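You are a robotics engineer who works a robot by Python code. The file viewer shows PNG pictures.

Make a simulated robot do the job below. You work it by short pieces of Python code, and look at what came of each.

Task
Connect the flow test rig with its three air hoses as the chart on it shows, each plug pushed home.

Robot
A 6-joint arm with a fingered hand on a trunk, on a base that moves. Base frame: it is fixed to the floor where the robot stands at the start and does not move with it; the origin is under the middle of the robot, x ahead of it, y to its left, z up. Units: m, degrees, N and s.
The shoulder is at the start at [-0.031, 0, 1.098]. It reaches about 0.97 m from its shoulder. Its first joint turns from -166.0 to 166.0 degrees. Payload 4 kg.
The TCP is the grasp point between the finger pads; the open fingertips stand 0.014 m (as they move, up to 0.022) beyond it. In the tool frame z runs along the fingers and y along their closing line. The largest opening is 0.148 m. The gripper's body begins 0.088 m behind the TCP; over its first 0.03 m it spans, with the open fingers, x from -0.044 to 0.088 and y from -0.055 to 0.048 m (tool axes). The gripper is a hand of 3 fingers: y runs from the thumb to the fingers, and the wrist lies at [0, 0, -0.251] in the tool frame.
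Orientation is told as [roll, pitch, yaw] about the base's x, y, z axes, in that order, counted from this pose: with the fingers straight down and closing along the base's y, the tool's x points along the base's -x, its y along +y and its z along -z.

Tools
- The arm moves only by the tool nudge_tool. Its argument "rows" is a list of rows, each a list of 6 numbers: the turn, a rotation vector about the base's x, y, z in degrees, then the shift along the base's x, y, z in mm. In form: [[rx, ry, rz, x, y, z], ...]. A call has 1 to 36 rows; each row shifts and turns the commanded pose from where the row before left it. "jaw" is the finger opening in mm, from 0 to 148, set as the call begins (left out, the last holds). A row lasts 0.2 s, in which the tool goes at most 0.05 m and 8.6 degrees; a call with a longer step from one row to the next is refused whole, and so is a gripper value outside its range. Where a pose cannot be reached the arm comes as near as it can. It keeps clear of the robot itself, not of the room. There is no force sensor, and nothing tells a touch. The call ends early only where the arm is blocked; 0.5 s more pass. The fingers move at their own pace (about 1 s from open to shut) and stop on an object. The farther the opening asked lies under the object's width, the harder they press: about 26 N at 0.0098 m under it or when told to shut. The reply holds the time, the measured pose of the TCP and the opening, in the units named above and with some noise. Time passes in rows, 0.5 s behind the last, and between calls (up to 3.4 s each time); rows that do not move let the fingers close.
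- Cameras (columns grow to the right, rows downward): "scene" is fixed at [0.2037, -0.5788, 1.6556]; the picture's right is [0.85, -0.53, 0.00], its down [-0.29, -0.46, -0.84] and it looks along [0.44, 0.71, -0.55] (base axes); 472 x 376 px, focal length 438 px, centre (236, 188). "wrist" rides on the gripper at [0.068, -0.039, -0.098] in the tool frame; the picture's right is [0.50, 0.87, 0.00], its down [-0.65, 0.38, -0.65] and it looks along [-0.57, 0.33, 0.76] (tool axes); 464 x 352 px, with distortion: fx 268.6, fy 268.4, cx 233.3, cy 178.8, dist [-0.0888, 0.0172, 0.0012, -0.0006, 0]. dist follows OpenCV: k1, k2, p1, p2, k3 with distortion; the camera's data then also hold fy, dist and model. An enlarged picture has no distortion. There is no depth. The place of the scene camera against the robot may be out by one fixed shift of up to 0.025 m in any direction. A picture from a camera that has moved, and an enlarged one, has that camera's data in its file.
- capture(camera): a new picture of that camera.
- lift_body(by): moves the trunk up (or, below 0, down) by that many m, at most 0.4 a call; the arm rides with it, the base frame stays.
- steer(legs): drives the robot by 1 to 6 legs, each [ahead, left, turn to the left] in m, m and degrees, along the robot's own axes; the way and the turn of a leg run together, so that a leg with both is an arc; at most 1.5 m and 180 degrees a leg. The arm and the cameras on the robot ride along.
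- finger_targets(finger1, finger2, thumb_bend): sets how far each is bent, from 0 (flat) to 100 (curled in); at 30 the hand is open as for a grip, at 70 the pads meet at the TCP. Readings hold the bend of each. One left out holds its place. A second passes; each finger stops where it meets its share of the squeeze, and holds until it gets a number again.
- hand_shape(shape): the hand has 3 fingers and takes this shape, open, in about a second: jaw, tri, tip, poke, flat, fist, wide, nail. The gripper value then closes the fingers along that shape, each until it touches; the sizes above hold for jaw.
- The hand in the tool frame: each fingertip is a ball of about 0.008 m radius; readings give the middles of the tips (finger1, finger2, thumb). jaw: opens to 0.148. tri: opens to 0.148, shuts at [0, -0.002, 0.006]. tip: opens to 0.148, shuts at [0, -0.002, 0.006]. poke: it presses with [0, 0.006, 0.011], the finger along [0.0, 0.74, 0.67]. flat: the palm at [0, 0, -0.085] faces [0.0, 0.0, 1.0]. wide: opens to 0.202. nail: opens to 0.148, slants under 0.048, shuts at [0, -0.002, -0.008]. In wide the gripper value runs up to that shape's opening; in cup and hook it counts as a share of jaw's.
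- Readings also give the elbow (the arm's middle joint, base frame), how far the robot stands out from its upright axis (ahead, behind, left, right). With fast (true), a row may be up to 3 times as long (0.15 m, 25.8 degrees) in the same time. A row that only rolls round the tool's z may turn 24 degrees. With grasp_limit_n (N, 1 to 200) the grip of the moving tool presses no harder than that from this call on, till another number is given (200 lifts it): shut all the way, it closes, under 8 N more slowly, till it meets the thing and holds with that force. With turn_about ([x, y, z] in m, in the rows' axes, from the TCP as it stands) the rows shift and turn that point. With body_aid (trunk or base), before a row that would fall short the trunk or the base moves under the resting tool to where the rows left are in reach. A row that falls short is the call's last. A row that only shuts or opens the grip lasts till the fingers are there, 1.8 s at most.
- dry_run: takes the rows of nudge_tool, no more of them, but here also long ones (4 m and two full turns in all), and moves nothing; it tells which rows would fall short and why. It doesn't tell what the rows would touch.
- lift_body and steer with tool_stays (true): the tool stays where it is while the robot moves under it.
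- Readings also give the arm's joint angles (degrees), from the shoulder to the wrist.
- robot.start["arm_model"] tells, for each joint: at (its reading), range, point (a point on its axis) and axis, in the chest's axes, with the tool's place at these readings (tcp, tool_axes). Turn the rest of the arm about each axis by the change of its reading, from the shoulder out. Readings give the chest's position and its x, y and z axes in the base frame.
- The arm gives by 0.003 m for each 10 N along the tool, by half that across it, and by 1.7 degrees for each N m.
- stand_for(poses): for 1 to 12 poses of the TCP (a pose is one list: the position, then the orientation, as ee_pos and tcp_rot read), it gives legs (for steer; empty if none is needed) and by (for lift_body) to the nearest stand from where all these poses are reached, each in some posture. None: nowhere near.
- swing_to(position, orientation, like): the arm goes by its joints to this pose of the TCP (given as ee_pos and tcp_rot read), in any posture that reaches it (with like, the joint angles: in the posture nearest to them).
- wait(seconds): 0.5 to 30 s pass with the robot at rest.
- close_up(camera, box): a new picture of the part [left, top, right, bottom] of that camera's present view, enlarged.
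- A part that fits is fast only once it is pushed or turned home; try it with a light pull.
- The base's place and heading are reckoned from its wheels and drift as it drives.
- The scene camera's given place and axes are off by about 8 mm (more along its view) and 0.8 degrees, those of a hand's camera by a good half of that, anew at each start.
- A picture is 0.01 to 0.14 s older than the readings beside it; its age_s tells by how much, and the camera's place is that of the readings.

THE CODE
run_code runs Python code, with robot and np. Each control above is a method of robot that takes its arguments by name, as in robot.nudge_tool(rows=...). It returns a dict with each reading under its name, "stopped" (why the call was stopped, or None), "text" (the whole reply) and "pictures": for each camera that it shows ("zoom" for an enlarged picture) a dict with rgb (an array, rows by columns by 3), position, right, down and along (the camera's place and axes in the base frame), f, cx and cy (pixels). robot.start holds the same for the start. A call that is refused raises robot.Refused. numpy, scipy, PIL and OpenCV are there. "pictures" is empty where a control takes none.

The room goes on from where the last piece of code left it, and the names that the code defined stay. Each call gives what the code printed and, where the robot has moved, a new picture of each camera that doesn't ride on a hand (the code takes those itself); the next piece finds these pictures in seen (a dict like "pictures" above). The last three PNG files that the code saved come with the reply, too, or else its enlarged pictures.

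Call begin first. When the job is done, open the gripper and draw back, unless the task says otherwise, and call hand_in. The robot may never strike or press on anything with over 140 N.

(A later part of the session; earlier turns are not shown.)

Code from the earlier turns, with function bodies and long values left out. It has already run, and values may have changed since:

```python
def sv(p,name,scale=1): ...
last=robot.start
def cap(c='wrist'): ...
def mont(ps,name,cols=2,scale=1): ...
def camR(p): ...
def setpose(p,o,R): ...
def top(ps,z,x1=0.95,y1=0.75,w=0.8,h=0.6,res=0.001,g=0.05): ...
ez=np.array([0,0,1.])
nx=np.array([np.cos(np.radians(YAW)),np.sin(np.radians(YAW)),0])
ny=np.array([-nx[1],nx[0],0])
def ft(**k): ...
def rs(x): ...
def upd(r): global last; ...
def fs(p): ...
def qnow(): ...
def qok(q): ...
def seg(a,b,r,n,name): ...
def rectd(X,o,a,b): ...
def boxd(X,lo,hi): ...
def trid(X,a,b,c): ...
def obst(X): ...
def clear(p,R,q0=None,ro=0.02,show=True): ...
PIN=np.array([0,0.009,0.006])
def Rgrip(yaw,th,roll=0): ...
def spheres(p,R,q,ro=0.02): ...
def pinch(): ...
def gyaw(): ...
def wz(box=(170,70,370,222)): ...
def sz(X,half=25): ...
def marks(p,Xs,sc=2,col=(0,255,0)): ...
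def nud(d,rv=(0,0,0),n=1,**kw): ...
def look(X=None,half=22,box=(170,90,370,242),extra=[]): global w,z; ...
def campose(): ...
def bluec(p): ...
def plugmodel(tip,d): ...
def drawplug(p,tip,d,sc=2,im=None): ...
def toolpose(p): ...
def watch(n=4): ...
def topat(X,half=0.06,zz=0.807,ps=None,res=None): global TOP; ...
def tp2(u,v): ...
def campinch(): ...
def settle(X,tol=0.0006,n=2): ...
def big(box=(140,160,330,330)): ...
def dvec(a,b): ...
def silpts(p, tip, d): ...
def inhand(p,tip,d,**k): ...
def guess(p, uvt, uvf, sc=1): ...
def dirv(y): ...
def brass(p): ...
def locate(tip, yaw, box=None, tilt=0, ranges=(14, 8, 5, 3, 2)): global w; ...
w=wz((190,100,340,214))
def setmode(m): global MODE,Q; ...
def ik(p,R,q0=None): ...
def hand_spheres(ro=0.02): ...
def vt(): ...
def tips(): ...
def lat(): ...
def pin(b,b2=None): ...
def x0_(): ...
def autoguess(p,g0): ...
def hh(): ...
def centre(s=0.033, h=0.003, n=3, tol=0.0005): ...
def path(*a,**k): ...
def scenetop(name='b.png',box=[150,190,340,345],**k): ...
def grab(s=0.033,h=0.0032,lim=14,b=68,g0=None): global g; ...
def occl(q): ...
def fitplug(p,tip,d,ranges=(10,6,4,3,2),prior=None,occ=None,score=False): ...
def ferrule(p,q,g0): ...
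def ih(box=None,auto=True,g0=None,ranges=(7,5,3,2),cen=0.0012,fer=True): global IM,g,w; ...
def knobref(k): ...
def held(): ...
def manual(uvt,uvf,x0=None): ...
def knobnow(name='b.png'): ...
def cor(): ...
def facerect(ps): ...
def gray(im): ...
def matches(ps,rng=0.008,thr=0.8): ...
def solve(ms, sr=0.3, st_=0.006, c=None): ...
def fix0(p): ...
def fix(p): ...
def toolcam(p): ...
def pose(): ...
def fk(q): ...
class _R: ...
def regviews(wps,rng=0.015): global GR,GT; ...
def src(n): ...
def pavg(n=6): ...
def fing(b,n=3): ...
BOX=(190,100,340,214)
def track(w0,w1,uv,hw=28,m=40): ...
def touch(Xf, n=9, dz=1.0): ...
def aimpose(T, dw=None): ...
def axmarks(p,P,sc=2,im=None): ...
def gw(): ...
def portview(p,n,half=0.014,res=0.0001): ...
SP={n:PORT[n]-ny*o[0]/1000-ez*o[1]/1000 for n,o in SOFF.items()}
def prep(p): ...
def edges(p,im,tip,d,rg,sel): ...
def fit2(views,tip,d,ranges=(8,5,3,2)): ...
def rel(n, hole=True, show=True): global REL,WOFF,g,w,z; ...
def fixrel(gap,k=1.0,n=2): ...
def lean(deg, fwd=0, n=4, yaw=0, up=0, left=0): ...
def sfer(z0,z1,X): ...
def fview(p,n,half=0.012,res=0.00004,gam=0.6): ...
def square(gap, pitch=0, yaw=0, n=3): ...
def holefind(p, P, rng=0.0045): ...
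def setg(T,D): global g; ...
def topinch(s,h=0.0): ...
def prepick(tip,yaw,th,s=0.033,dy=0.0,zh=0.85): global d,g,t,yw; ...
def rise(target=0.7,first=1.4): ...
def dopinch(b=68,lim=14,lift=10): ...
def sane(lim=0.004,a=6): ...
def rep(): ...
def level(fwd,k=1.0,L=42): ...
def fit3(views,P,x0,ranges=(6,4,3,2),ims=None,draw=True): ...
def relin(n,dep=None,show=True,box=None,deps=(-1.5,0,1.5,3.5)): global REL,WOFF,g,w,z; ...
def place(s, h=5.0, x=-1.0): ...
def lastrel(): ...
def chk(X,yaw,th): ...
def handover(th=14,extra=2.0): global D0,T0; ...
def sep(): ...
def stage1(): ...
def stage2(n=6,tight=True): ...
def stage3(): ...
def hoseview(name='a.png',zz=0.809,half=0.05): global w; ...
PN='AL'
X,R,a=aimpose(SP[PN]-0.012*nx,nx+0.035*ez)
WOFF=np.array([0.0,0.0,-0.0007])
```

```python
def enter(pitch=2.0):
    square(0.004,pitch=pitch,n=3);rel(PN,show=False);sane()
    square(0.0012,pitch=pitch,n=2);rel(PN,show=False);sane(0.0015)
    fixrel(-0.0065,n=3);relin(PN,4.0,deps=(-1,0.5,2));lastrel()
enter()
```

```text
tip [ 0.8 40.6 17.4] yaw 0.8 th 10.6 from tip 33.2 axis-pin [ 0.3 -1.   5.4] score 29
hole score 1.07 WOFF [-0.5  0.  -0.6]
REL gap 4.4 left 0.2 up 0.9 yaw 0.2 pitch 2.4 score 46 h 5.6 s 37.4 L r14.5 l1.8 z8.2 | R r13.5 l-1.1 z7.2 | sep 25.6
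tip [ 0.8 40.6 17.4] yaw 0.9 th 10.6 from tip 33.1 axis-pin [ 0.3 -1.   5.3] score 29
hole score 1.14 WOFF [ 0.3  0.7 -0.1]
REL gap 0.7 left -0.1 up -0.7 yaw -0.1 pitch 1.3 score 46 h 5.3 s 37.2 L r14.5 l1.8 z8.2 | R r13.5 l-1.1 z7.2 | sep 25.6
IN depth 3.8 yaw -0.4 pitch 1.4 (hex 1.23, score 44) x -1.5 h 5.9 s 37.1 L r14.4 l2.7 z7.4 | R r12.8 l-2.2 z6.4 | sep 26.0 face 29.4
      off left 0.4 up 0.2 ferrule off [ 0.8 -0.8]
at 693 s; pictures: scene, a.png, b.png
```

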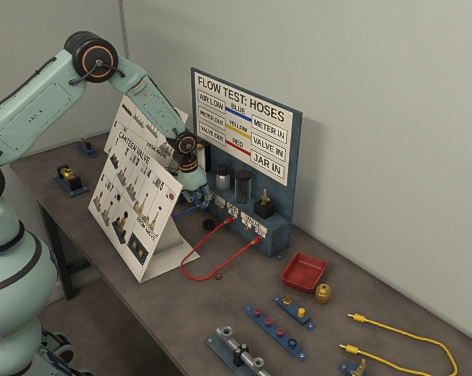

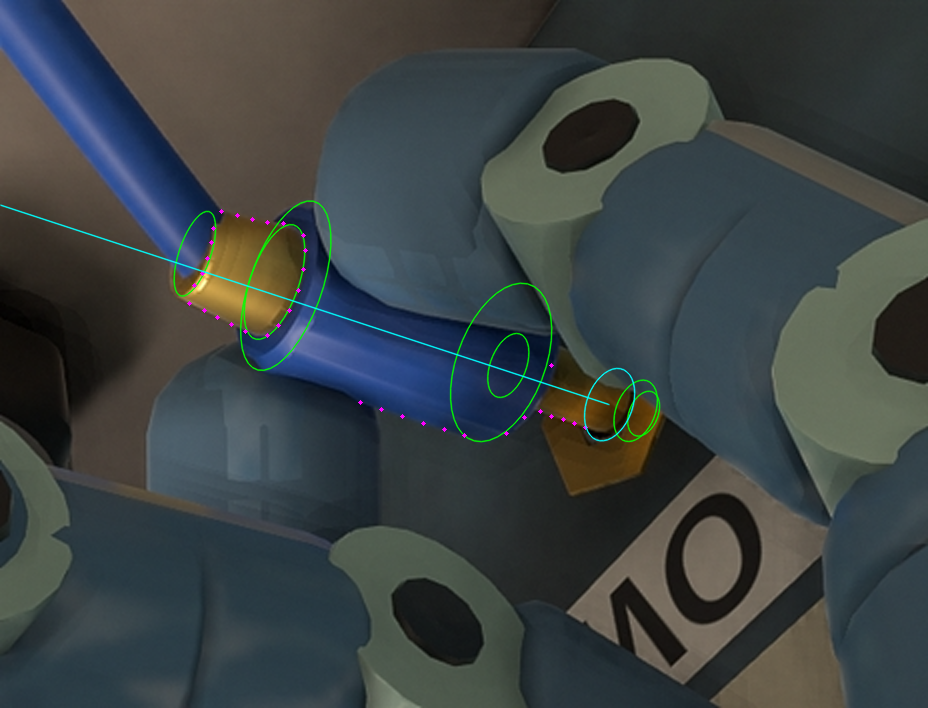

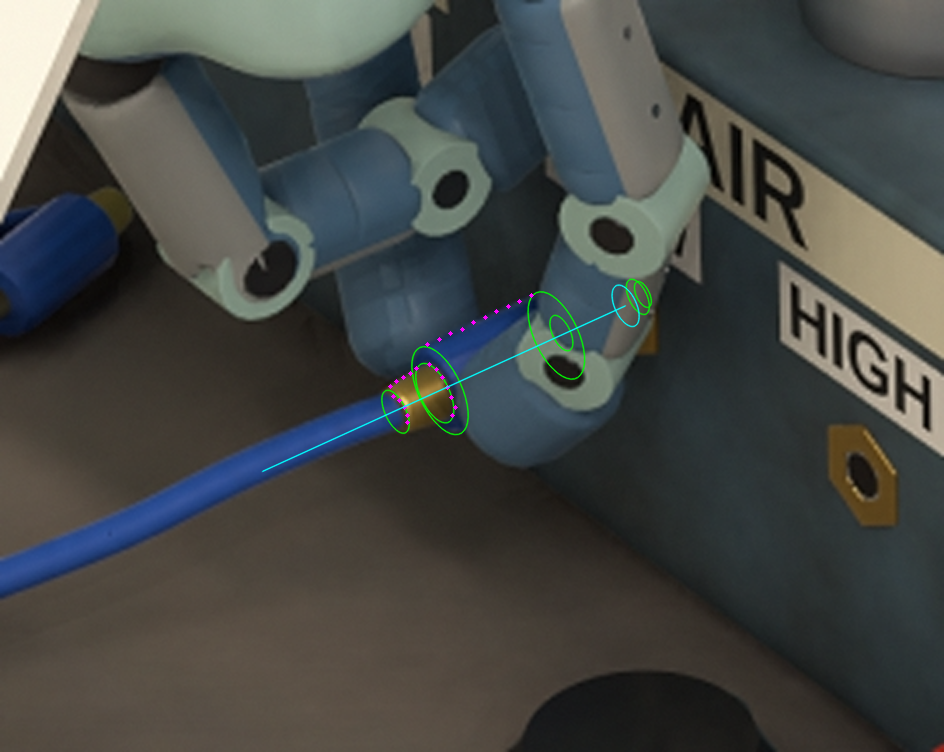

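```python
nud(2*nx);relin(PN,deps=(0,1,3),show=False)
handover(th=13,extra=1.2)
```

```text
IN depth 4.5 yaw -1.5 pitch 1.5 (hex 1.44, score 41) x -2.7 h 6.0 s 37.0 L r14.8 l3.9 z8.4 | R r11.2 l-2.1 z5.6 | sep 25.7 face 27.7
pin 62 62 [62.0, 62.0, 100.0] L r22.7 l0.3 z5.9 | R r22.8 l-0.7 z6.5 | sep 39.9 695.5
rows 3 q end [  8.  44. 102.   9.  16. -15.]  {'card': (28, 'wrist'), 'rigbox': (22, 'thumb'), 'table': (40, 'tip')}
pinch [0.7246 0.4739 0.8458] yaw 8.5 j [8.2, 44.0, 0.0, 102.5, 8.3, 16.0, -14.4] t 697.3
tip [ 1.7 55.9 13.7] yaw -0.7 th 8.2 from tip 47.5 axis-pin [ 2.3 -0.1  0.9] score 41
hole score 2.06 WOFF [ 0.1  0.6 -0.2]
REL gap -4.9 left 0.6 up 0.7 yaw -1.1 pitch 4.0 score 59 h 0.7 s 45.4 L r22.7 l0.3 z5.9 | R r22.8 l-0.7 z6.5 | sep 39.9
at 697 s; pictures: scene, a.png, b.png
```

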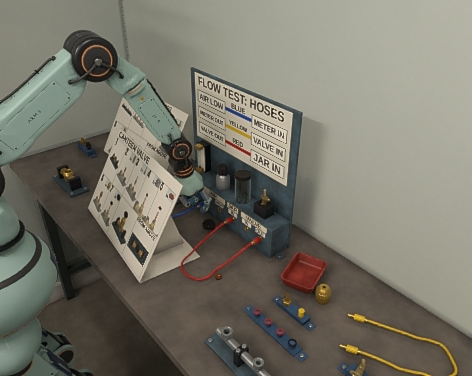

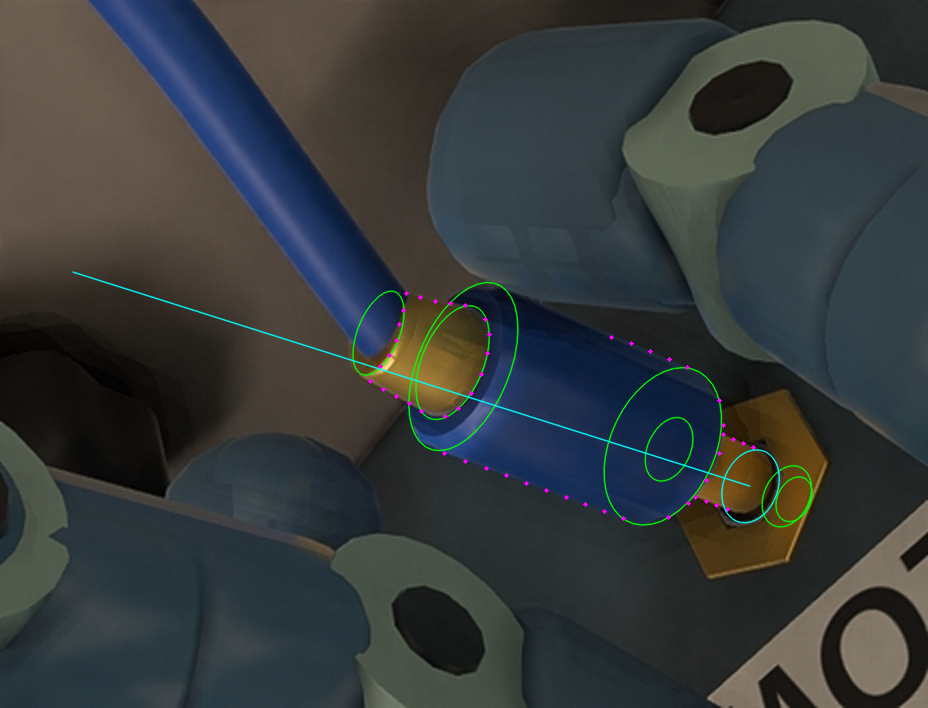

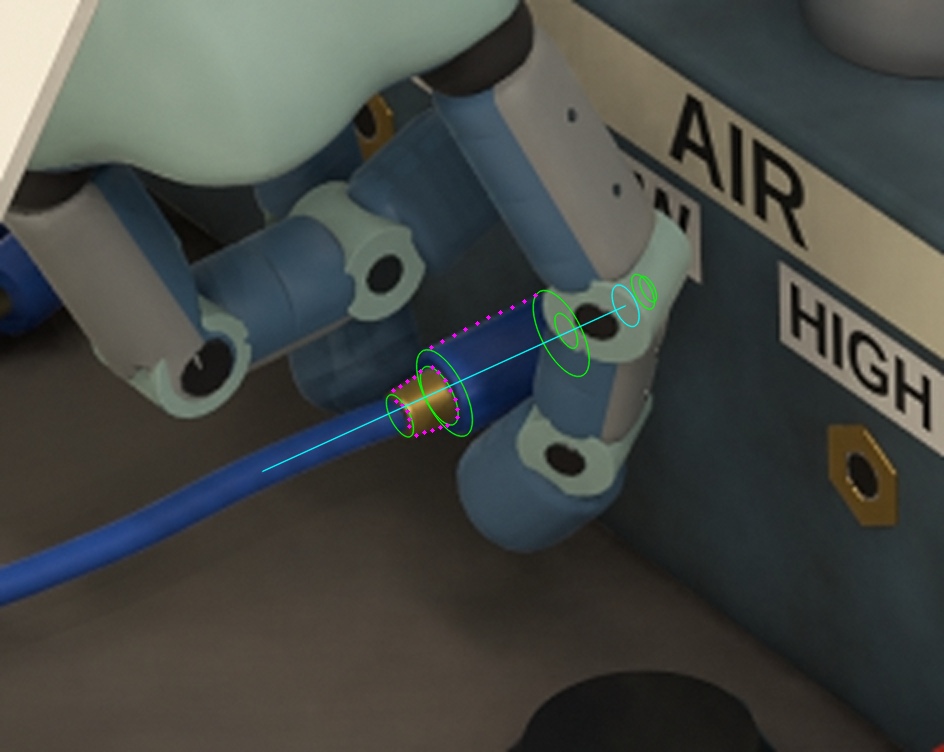

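```python
def stage1(s=0.047,h=3.6,x=-1.2):
    place(s,h,x=x);pin(66);nud([0,0,0],grasp_limit_n=40);pin(68.3);relin(PN,deps=(0,),show=False);lastrel()
    for k in range(5):
        fo=((REL['t']-0.045*REL['d'])-SP[PN])@np.c_[ny,ez]*1e3
        nud(2.5*nx+np.clip(-0.7*(fo[1]+0.7),-1,2)*ez+np.clip(-0.6*fo[0],-1,1)*ny,n=2);relin(PN,deps=(0,2,4.5));lastrel()
        if -REL['gap']>0.009 or sep()>24.5 or abs(REL['pitch'])>7:break
stage1(0.0465)
```

```text
move [0.1 3.7 3. ]
pin 66 66 [66.0, 66.0, 100.0] L r16.5 l-0.0 z5.4 | R r15.4 l0.3 z5.5 | sep 27.5 698.8
pin 68.3 68.3 [67.0, 69.0, 100.0] L r13.6 l0.7 z5.9 | R r10.5 l-0.5 z5.4 | sep 21.6 700.4
IN depth 5.3 yaw 0.3 pitch -1.1 (hex 1.29, score 17) x -4.9 h 1.1 s 51.1 L r13.6 l0.7 z5.9 | R r10.5 l-0.5 z5.4 | sep 21.6 face 42.4
      off left 0.3 up -1.2 ferrule off [ 0.1 -0.4]
IN depth 4.7 yaw 0.4 pitch 4.3 (hex 1.17, score 36) x -0.9 h 3.5 s 49.6 L r9.5 l-0.4 z4.2 | R r12.3 l-2.0 z4.9 | sep 19.7 face 40.6
      off left 0.8 up 0.6 ferrule off [ 0.5 -2.6]
IN depth 5.1 yaw 0.9 pitch 1.8 (hex 1.02, score 35) x -0.5 h 2.7 s 48.4 L r9.1 l0.3 z5.7 | R r12.7 l-2.5 z3.7 | sep 20.3 face 38.5
      off left 0.6 up 0.6 ferrule off [-0.  -0.7]
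IN depth 7.7 yaw 0.9 pitch 2.6 (hex 0.89, score 33) x -1.0 h 2.5 s 48.7 L r9.1 l0.3 z5.7 | R r11.7 l-3.5 z4.5 | sep 20.0 face 35.6
      off left 0.5 up 0.6 ferrule off [-0.1 -1.2]
IN depth 8.8 yaw 0.7 pitch 2.9 (hex 0.83, score 28) x -1.4 h 3.1 s 48.9 L r9.1 l0.3 z5.7 | R r11.7 l-3.5 z4.5 | sep 20.0 face 34.7
      off left 0.7 up 0.8 ferrule off [ 0.2 -1.3]
IN depth 9.3 yaw 1.4 pitch 1.6 (hex 0.78, score 27) x -1.3 h 2.9 s 48.0 L r9.1 l0.3 z5.7 | R r11.7 l-3.5 z4.5 | sep 20.0 face 33.3
      off left 0.8 up 1.0 ferrule off [-0.2 -0.1]
at 704 s; pictures: scene, a.png, b.png
```

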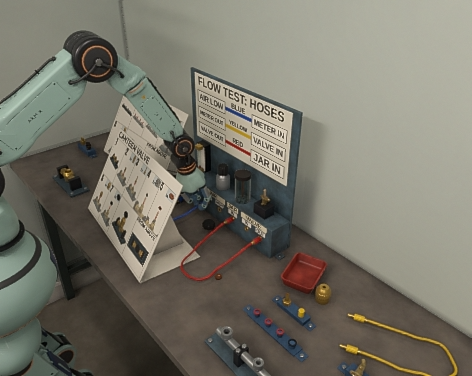

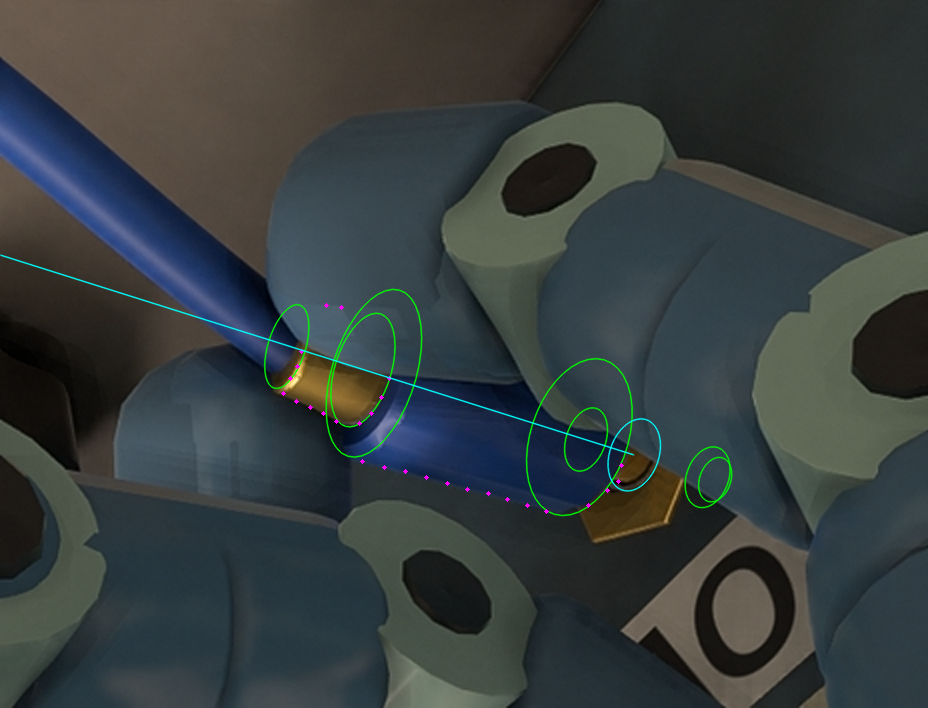

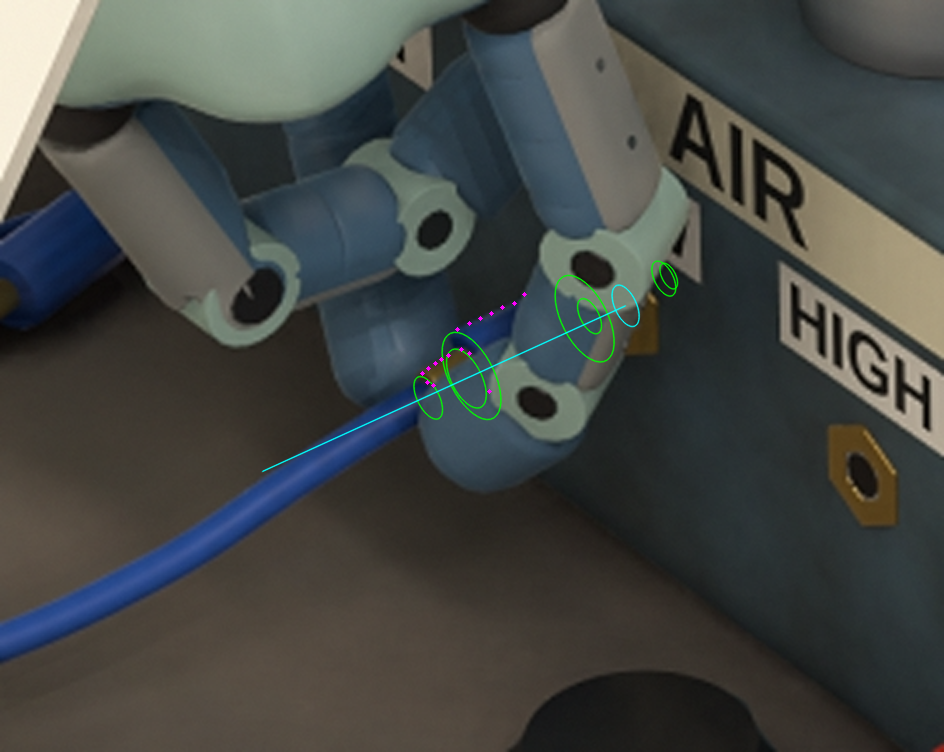

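```python
stage2()
```

```text
pin 70.5 70.5 [68.0, 68.0, 100.0] L r11.0 l1.3 z8.2 | R r9.5 l-1.7 z8.6 | sep 19.3 704.9
IN depth 11.3 yaw 2.3 pitch 8.7 (hex 0.72, score 21) x -2.2 h 4.8 s 48.7 L r11.0 l1.3 z8.2 | R r9.5 l-1.7 z8.6 | sep 19.3 face 33.2
      off left 2.2 up 2.5 ferrule off [ 0.6 -3.4]
IN depth 15.8 yaw -0.1 pitch 4.3 (hex 0.74, score 20) x -2.1 h 3.7 s 53.6 L r11.0 l1.3 z8.2 | R r8.2 l-2.0 z7.9 | sep 18.4 face 33.0
      off left 1.1 up 1.0 ferrule off [ 1.1 -1.7]
at 705 s; pictures: scene, a.png, b.png
```

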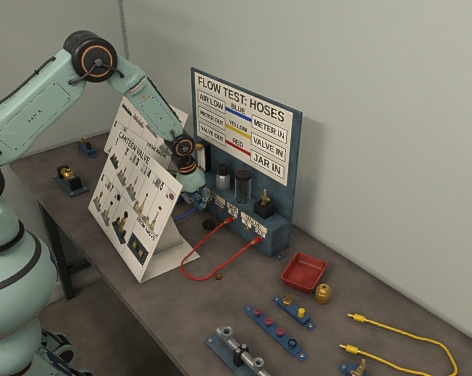

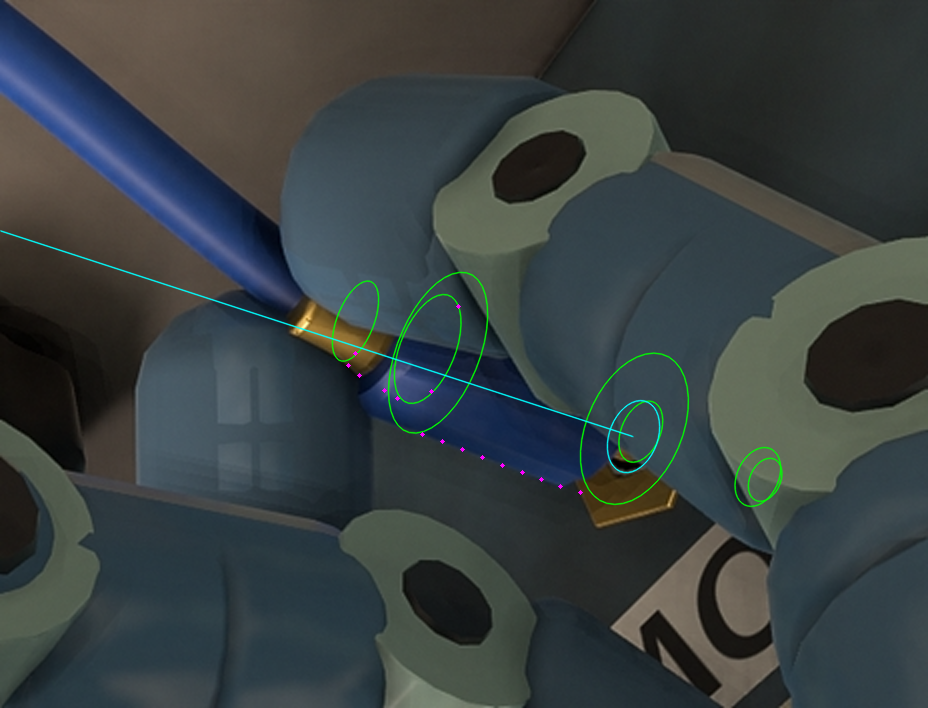

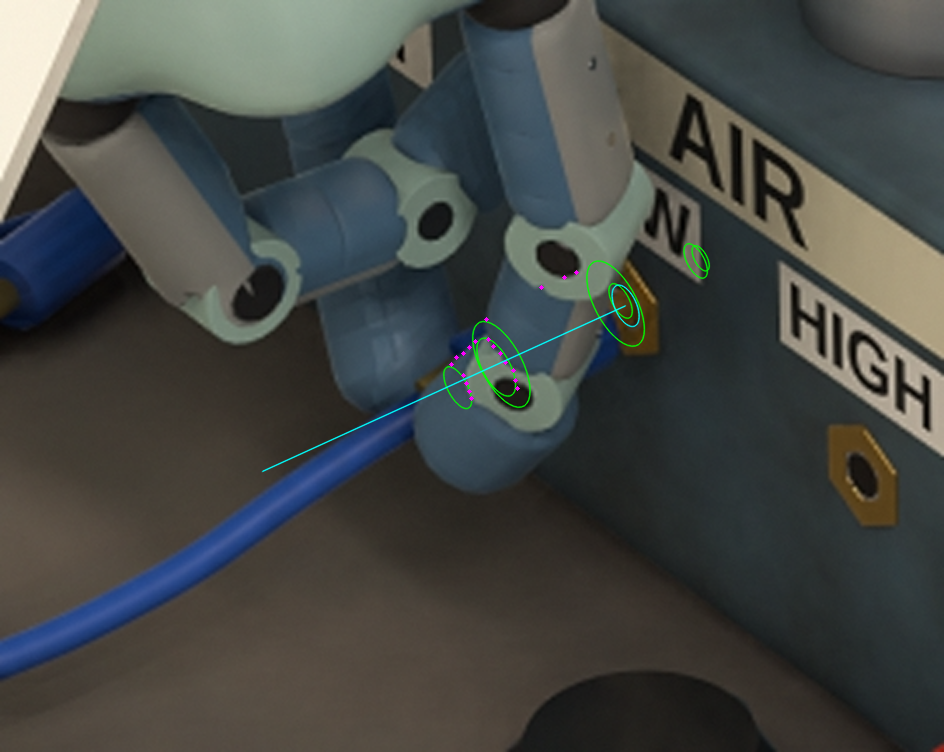

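```python
def wface():
    global w,WOFF
    P=SP[PN];w=wz(BOX);dy,dz,sc=holefind(w,P-WOFF,rng=0.0035);Pw=P-WOFF+dy*ny+dz*ez;r=Pw-w['position'];r/=np.linalg.norm(r)
    if sc>0.6: o=P-Pw;WOFF=o-r*(o@r)
    w2=setpose(w,w['position']+WOFF,camR(w));p,R=toolpose(w2);e=p+R@PIN-P
    print('face %.1f left %.1f up %.1f hex %.2f'%(-e@nx*1e3,e@ny*1e3,e[2]*1e3,sc),lat());return axmarks(w2,P),-e@nx*1e3
ims=[wface()[0]]
for k in range(3):
    nud(1.5*nx+0.9*ez);im,fc=wface();ims.append(im)
    if fc<28.3 or sep()>23:break
mont(ims,'a.png',scale=0.7)
```

```text
face 33.0 left 2.2 up 4.5 hex 0.74 L r11.0 l1.3 z8.2 | R r8.2 l-2.0 z7.9 | sep 18.4
face 29.4 left 2.3 up 5.3 hex 0.75 L r10.1 l3.4 z6.7 | R r10.0 l-4.4 z6.5 | sep 21.2
face 30.5 left 2.6 up 5.2 hex 0.65 L r9.4 l1.1 z5.9 | R r12.5 l-1.4 z7.9 | sep 20.3
face 27.5 left 2.2 up 6.1 hex 0.67 L r9.4 l4.1 z7.2 | R r8.3 l-3.4 z7.2 | sep 19.1
at 707 s; pictures: scene, a.png
```

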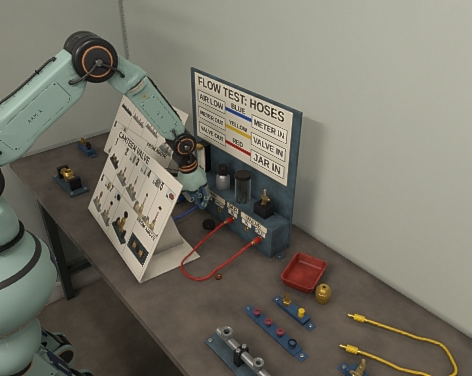

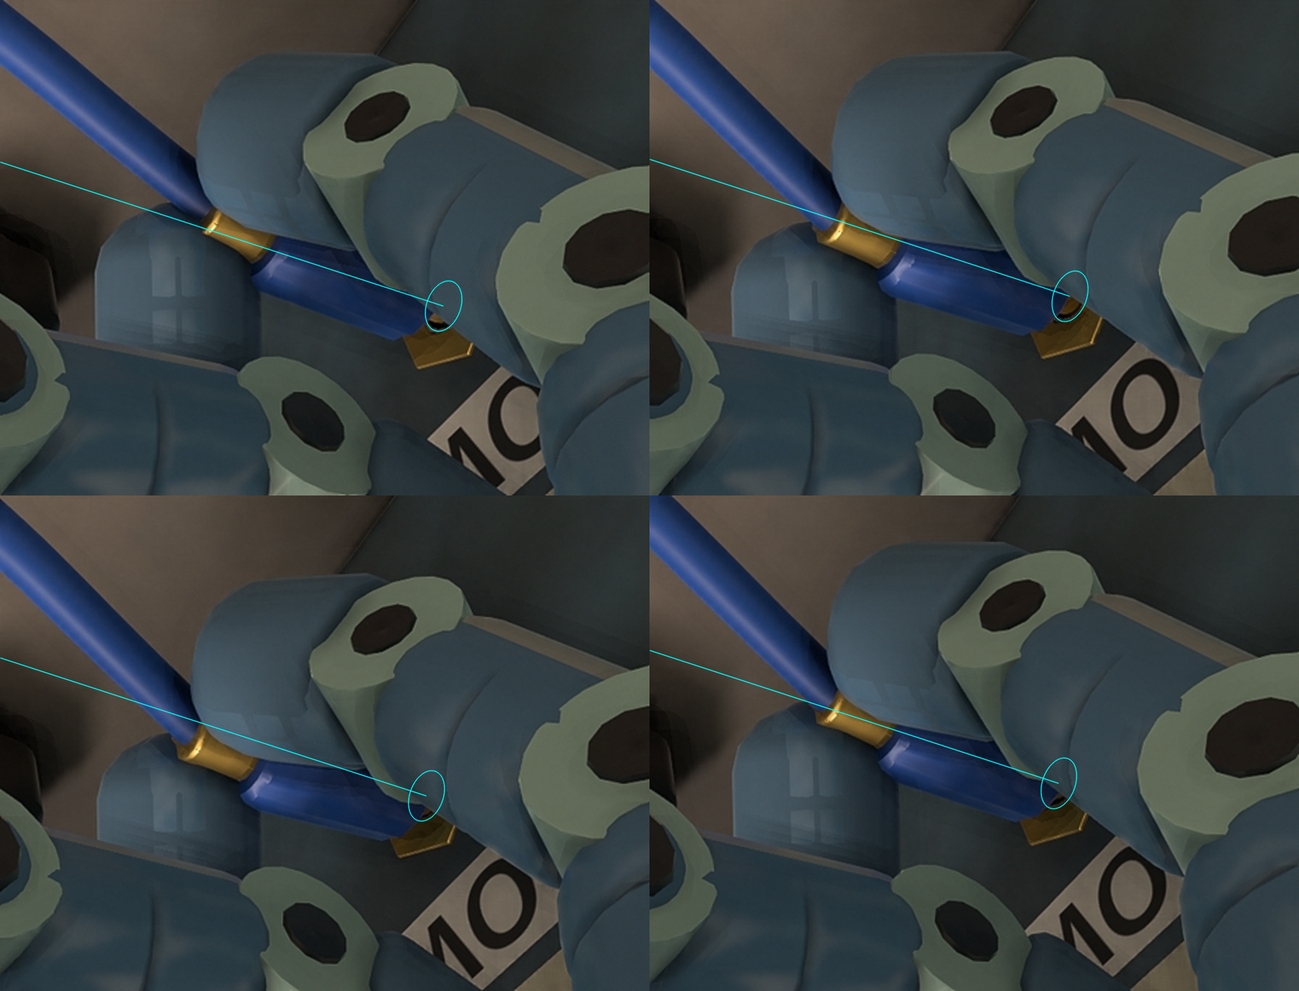

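```python
ims=[]
for k in range(2):
    nud(1.5*nx+0.2*ez-0.3*ny);im,fc=wface();ims.append(im)
    if fc<24.5 or sep()>23:break
mont(ims,'a.png',scale=0.8)
```

```text
face 27.2 left 3.1 up 6.3 hex 0.65 L r8.6 l3.7 z4.6 | R r10.5 l-4.0 z5.3 | sep 20.4
face 26.9 left 2.7 up 6.0 hex 0.69 L r8.6 l3.7 z4.6 | R r9.1 l-2.9 z6.1 | sep 18.7
at 709 s; pictures: scene, a.png
```

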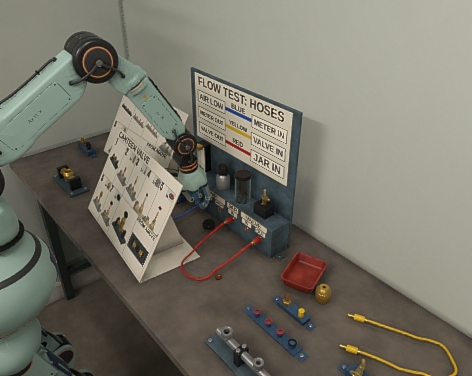

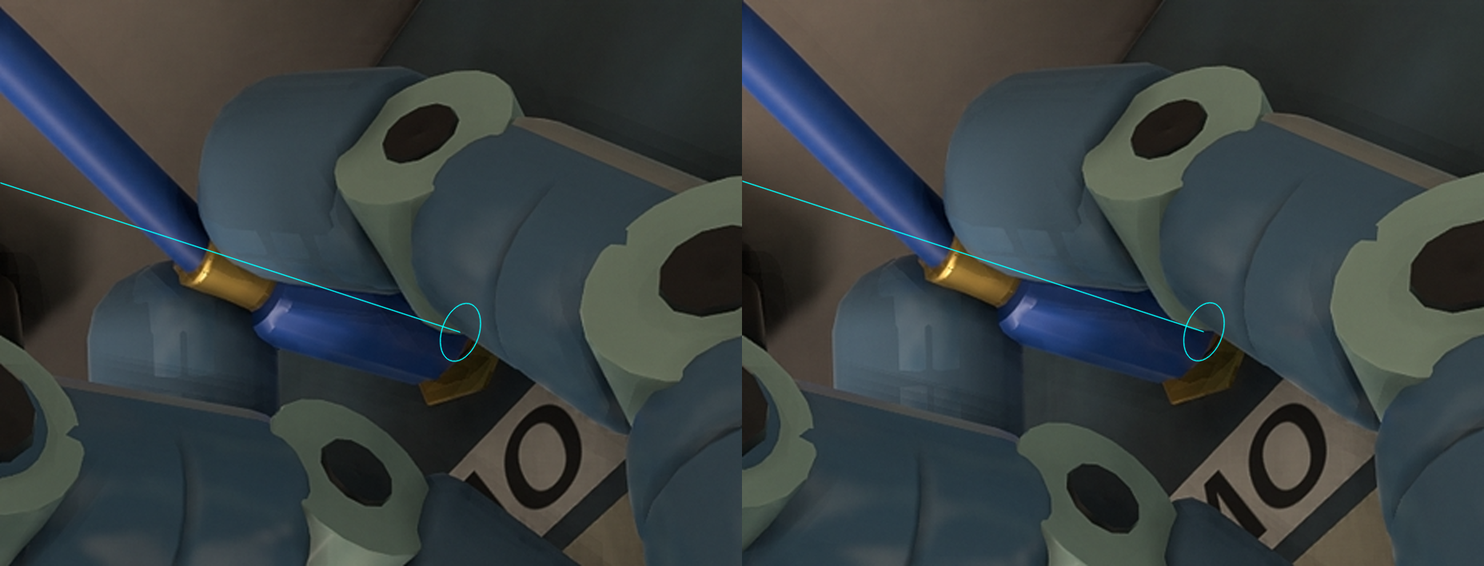

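```python
ims=[]
for k in range(2):
    nud(-0.9*ez-0.7*ny);im,fc=wface();ims.append(im)
print(last['bend'],last['fingertips'],last['tcp_rot'])
mont(ims,'a.png',scale=0.8);sv(sz(SP[PN]-0.02*nx,14),'b.png',2)
```

```text
face 27.1 left 2.1 up 5.6 hex 0.68 L r8.6 l3.7 z4.6 | R r9.1 l-2.9 z6.1 | sep 18.7
face 26.6 left 1.7 up 5.0 hex 0.66 L r8.6 l3.7 z4.6 | R r9.1 l-2.9 z6.1 | sep 18.7
[70.0, 69.0, 100.0] [[0.0093, 0.0011, 0.0046], [-0.0093, 0.002, 0.0061], [-0.0003, 0.0278, -0.0402]] [12.5, 0.1, -81.7]
at 710 s; pictures: scene, a.png, b.png
```

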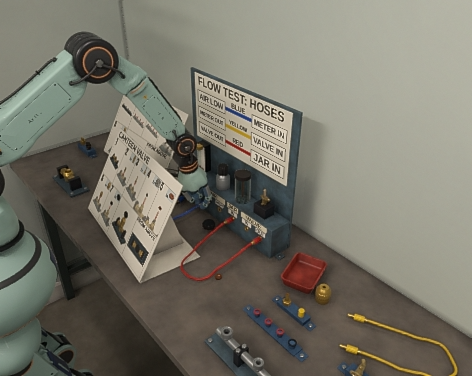

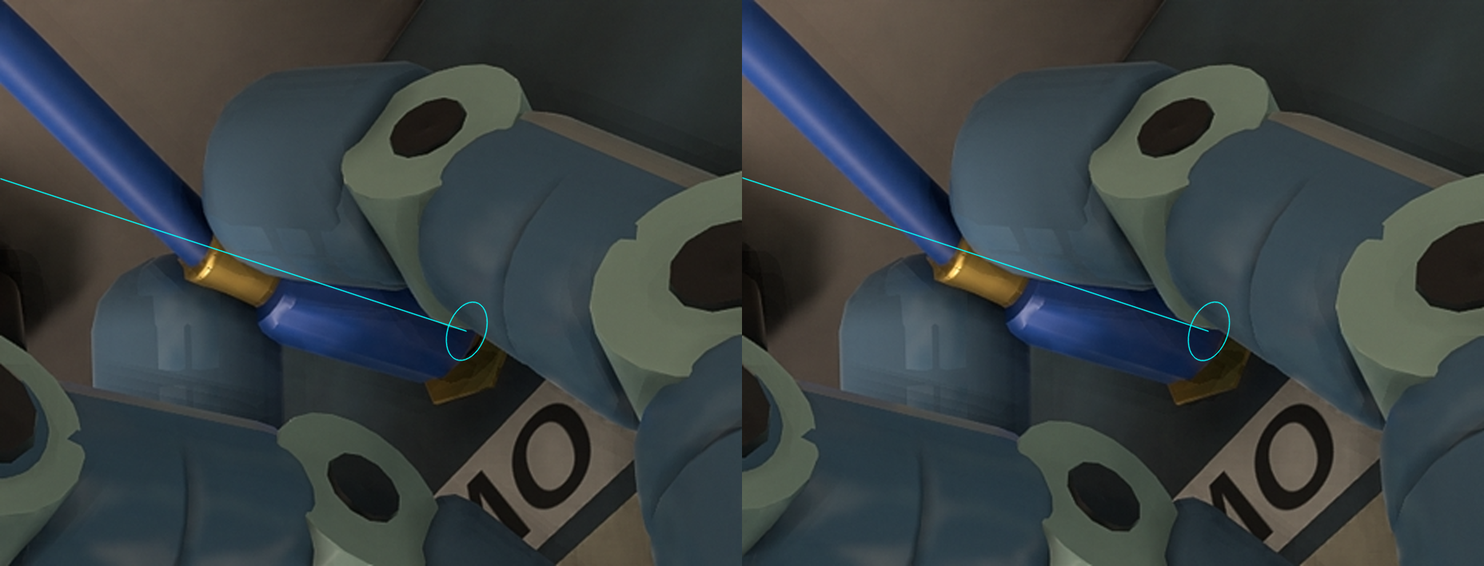

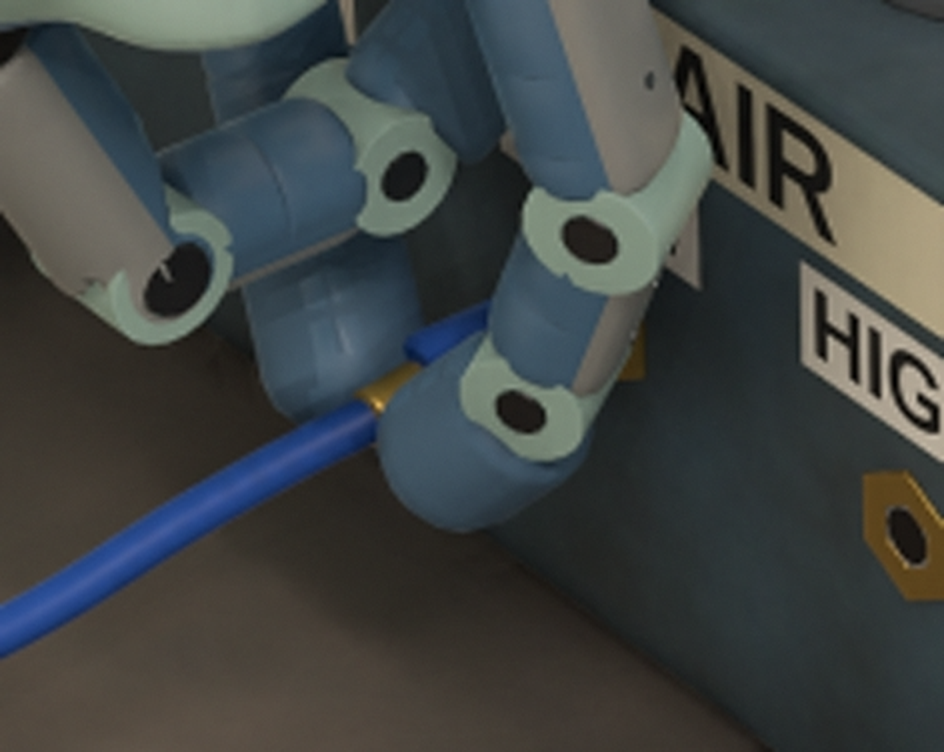

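```python
ims=[]
for k in range(1):
    nud(1.5*nx-0.4*ny);im,fc=wface();ims.append(im)
relin(PN,13,deps=(-1.5,0,1.5,3));lastrel()
```

```text
face 23.5 left 0.6 up 5.3 hex 0.56 L r9.8 l3.5 z5.4 | R r10.1 l-2.6 z6.0 | sep 20.3
IN depth 15.7 yaw 1.4 pitch 2.6 (hex 0.57, score 21) x -1.3 h 4.1 s 45.6 L r9.8 l3.5 z5.4 | R r10.1 l-2.6 z6.0 | sep 20.3 face 23.5
      off left 0.1 up 1.8 ferrule off [-0.7  0.1]
at 710 s; pictures: scene, a.png, b.png
```

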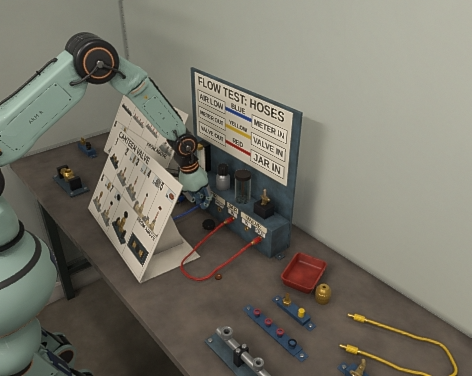

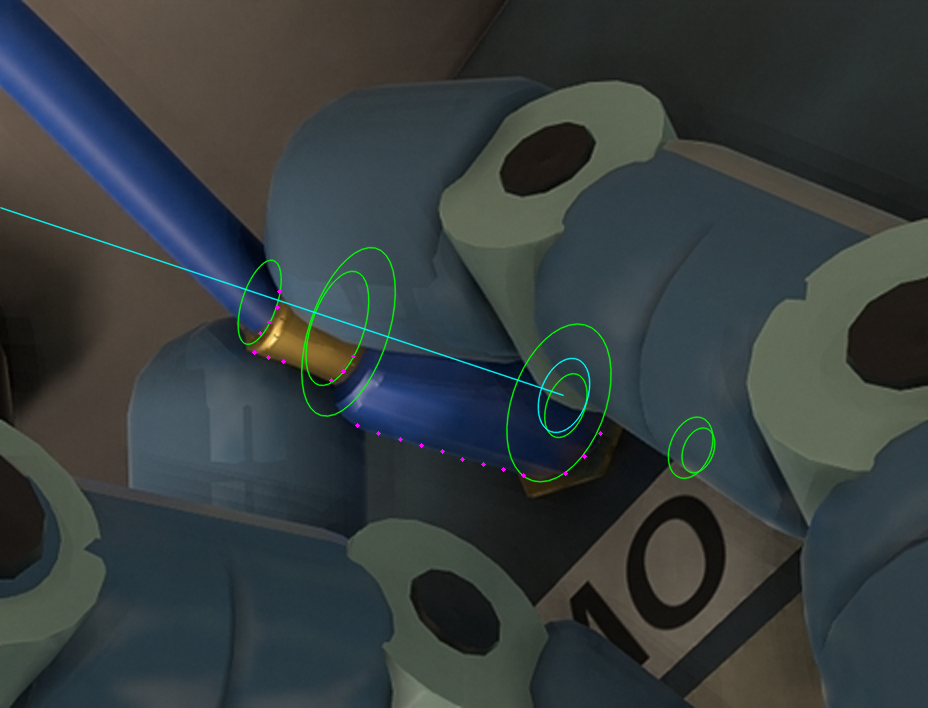

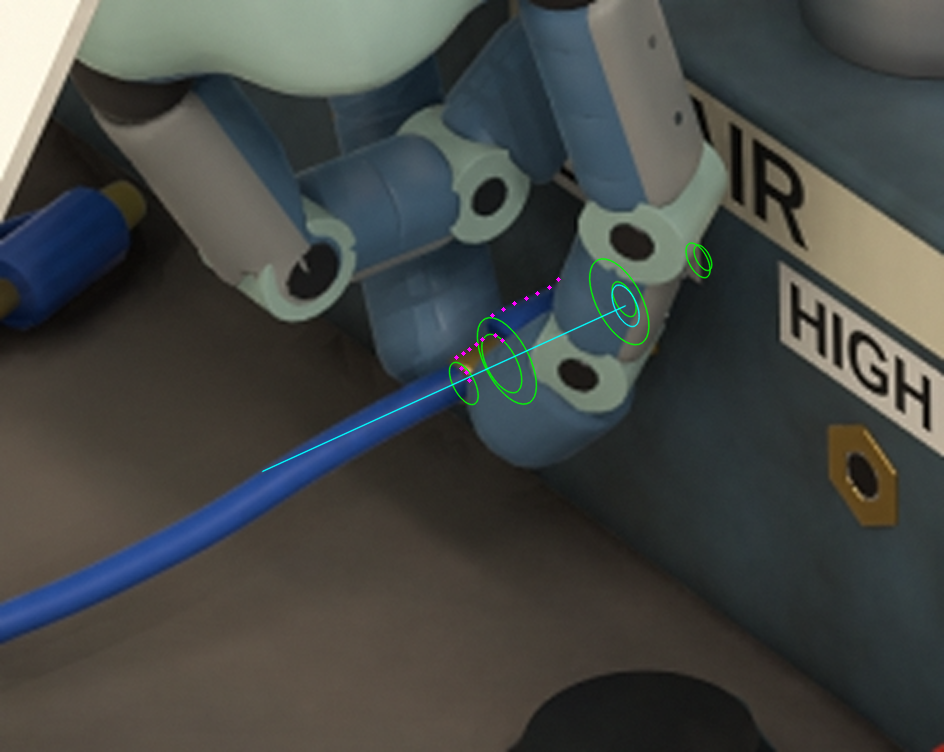

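```python
nud(1.0*nx);nud(-8.5*nx,n=4);im,fc=wface();sv({'rgb':im},'c.png')
nud(0.5*nx,grasp_limit_n=14);fing(60);relin(PN,15.5,deps=(-4,-2,0));lastrel()
```

```text
face 29.0 left 0.3 up 4.9 hex 0.57 L r12.1 l-0.9 z5.6 | R r10.9 l1.5 z7.3 | sep 18.8
pin 60 60 [60.0, 61.0, 100.0] L r25.5 l-0.5 z5.6 | R r24.5 l-0.4 z6.0 | sep 43.2 713.6
IN depth 15.2 yaw 0.9 pitch 1.8 (hex 1.15, score 48) x -1.1 h 6.7 s 38.5 L r25.5 l-0.5 z5.6 | R r24.5 l-0.4 z6.0 | sep 43.2 face 26.9
      off left 0.3 up 0.8 ferrule off [-0.3 -0.4]
at 714 s; pictures: scene, c.png, a.png, b.png
```

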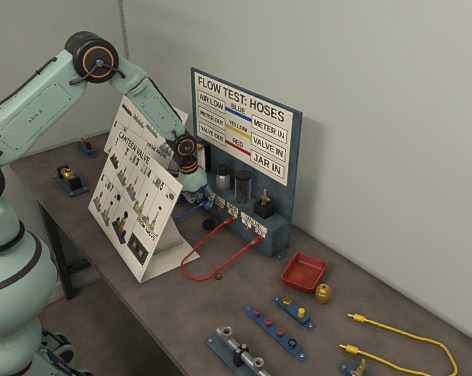

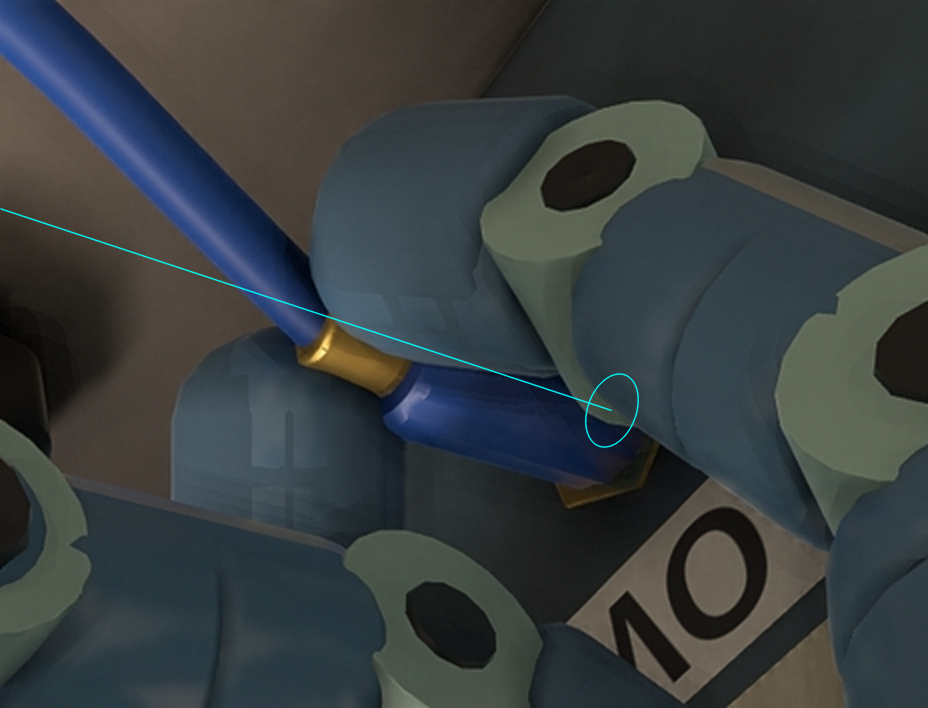

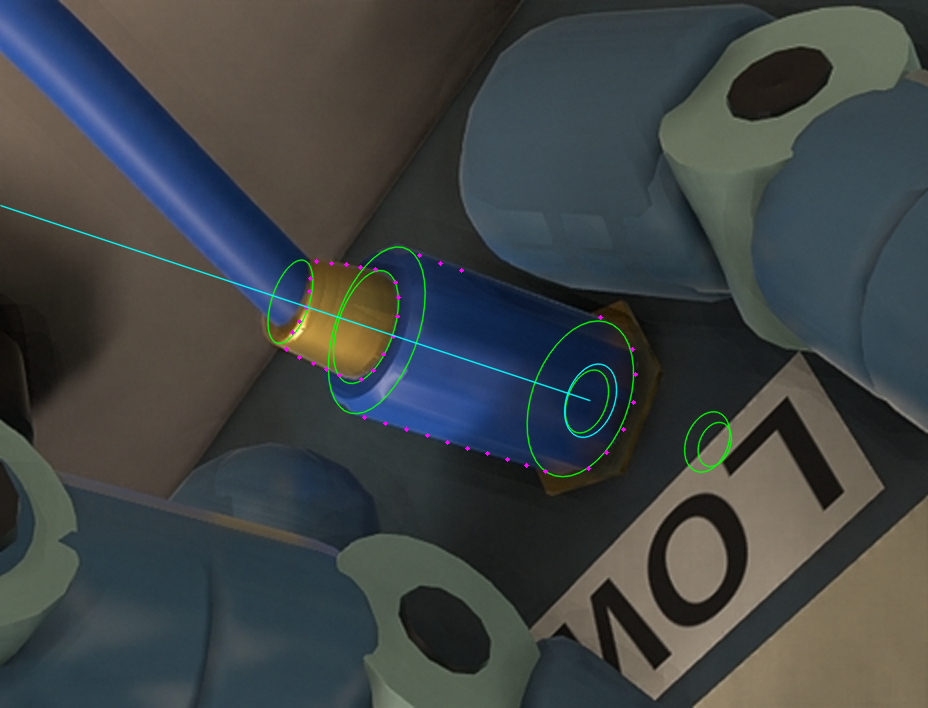

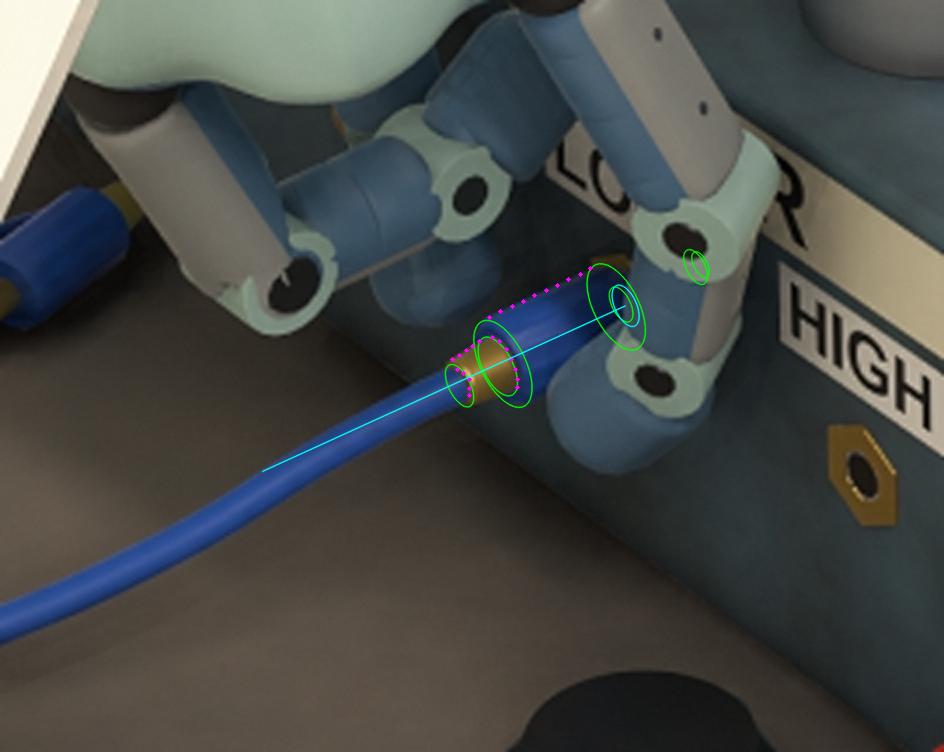

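```python
nud(-10*nx+30*ez,n=3)
path([([0.715,0.50,0.90],Rgrip(5,5)),([0.685,0.555,0.89],Rgrip(-5,0))])
fa=fix(cap());za=wz((130,0,380,190));sv(fa,'a.png',2)
path([([0.675,0.59,0.885],Rgrip(-25,0))])
fb=fix(cap());zb=wz((130,0,380,190));sv(fb,'b.png',2)
mont([top([fa,za],0.806,x1=0.78,y1=0.68,w=0.22,h=0.28,res=0.00035,g=0.02),top([fb,zb],0.806,x1=0.78,y1=0.68,w=0.22,h=0.28,res=0.00035,g=0.02)],'c.png')
```

```text
rows 5 q end [-1. 40. 97. -0. 37. 16.]  {'rigbox': (24, 'finger'), 'shelf': (37, 'thumb')}
pinch [0.6841 0.5564 0.8885] yaw -4.7 j [-1.8, 40.1, 0.0, 98.1, -0.5, 36.6, 16.8] t 715.9
rows 4 q end [-6. 41. 97. -1. 37. 41.]  {'rigbox': (33, 'finger')}
pinch [0.6751 0.5891 0.8864] yaw -25.4 j [-5.6, 40.6, 0.0, 97.7, -0.5, 36.7, 41.2] t 717.1
at 717 s; pictures: scene, a.png, b.png, c.png
```

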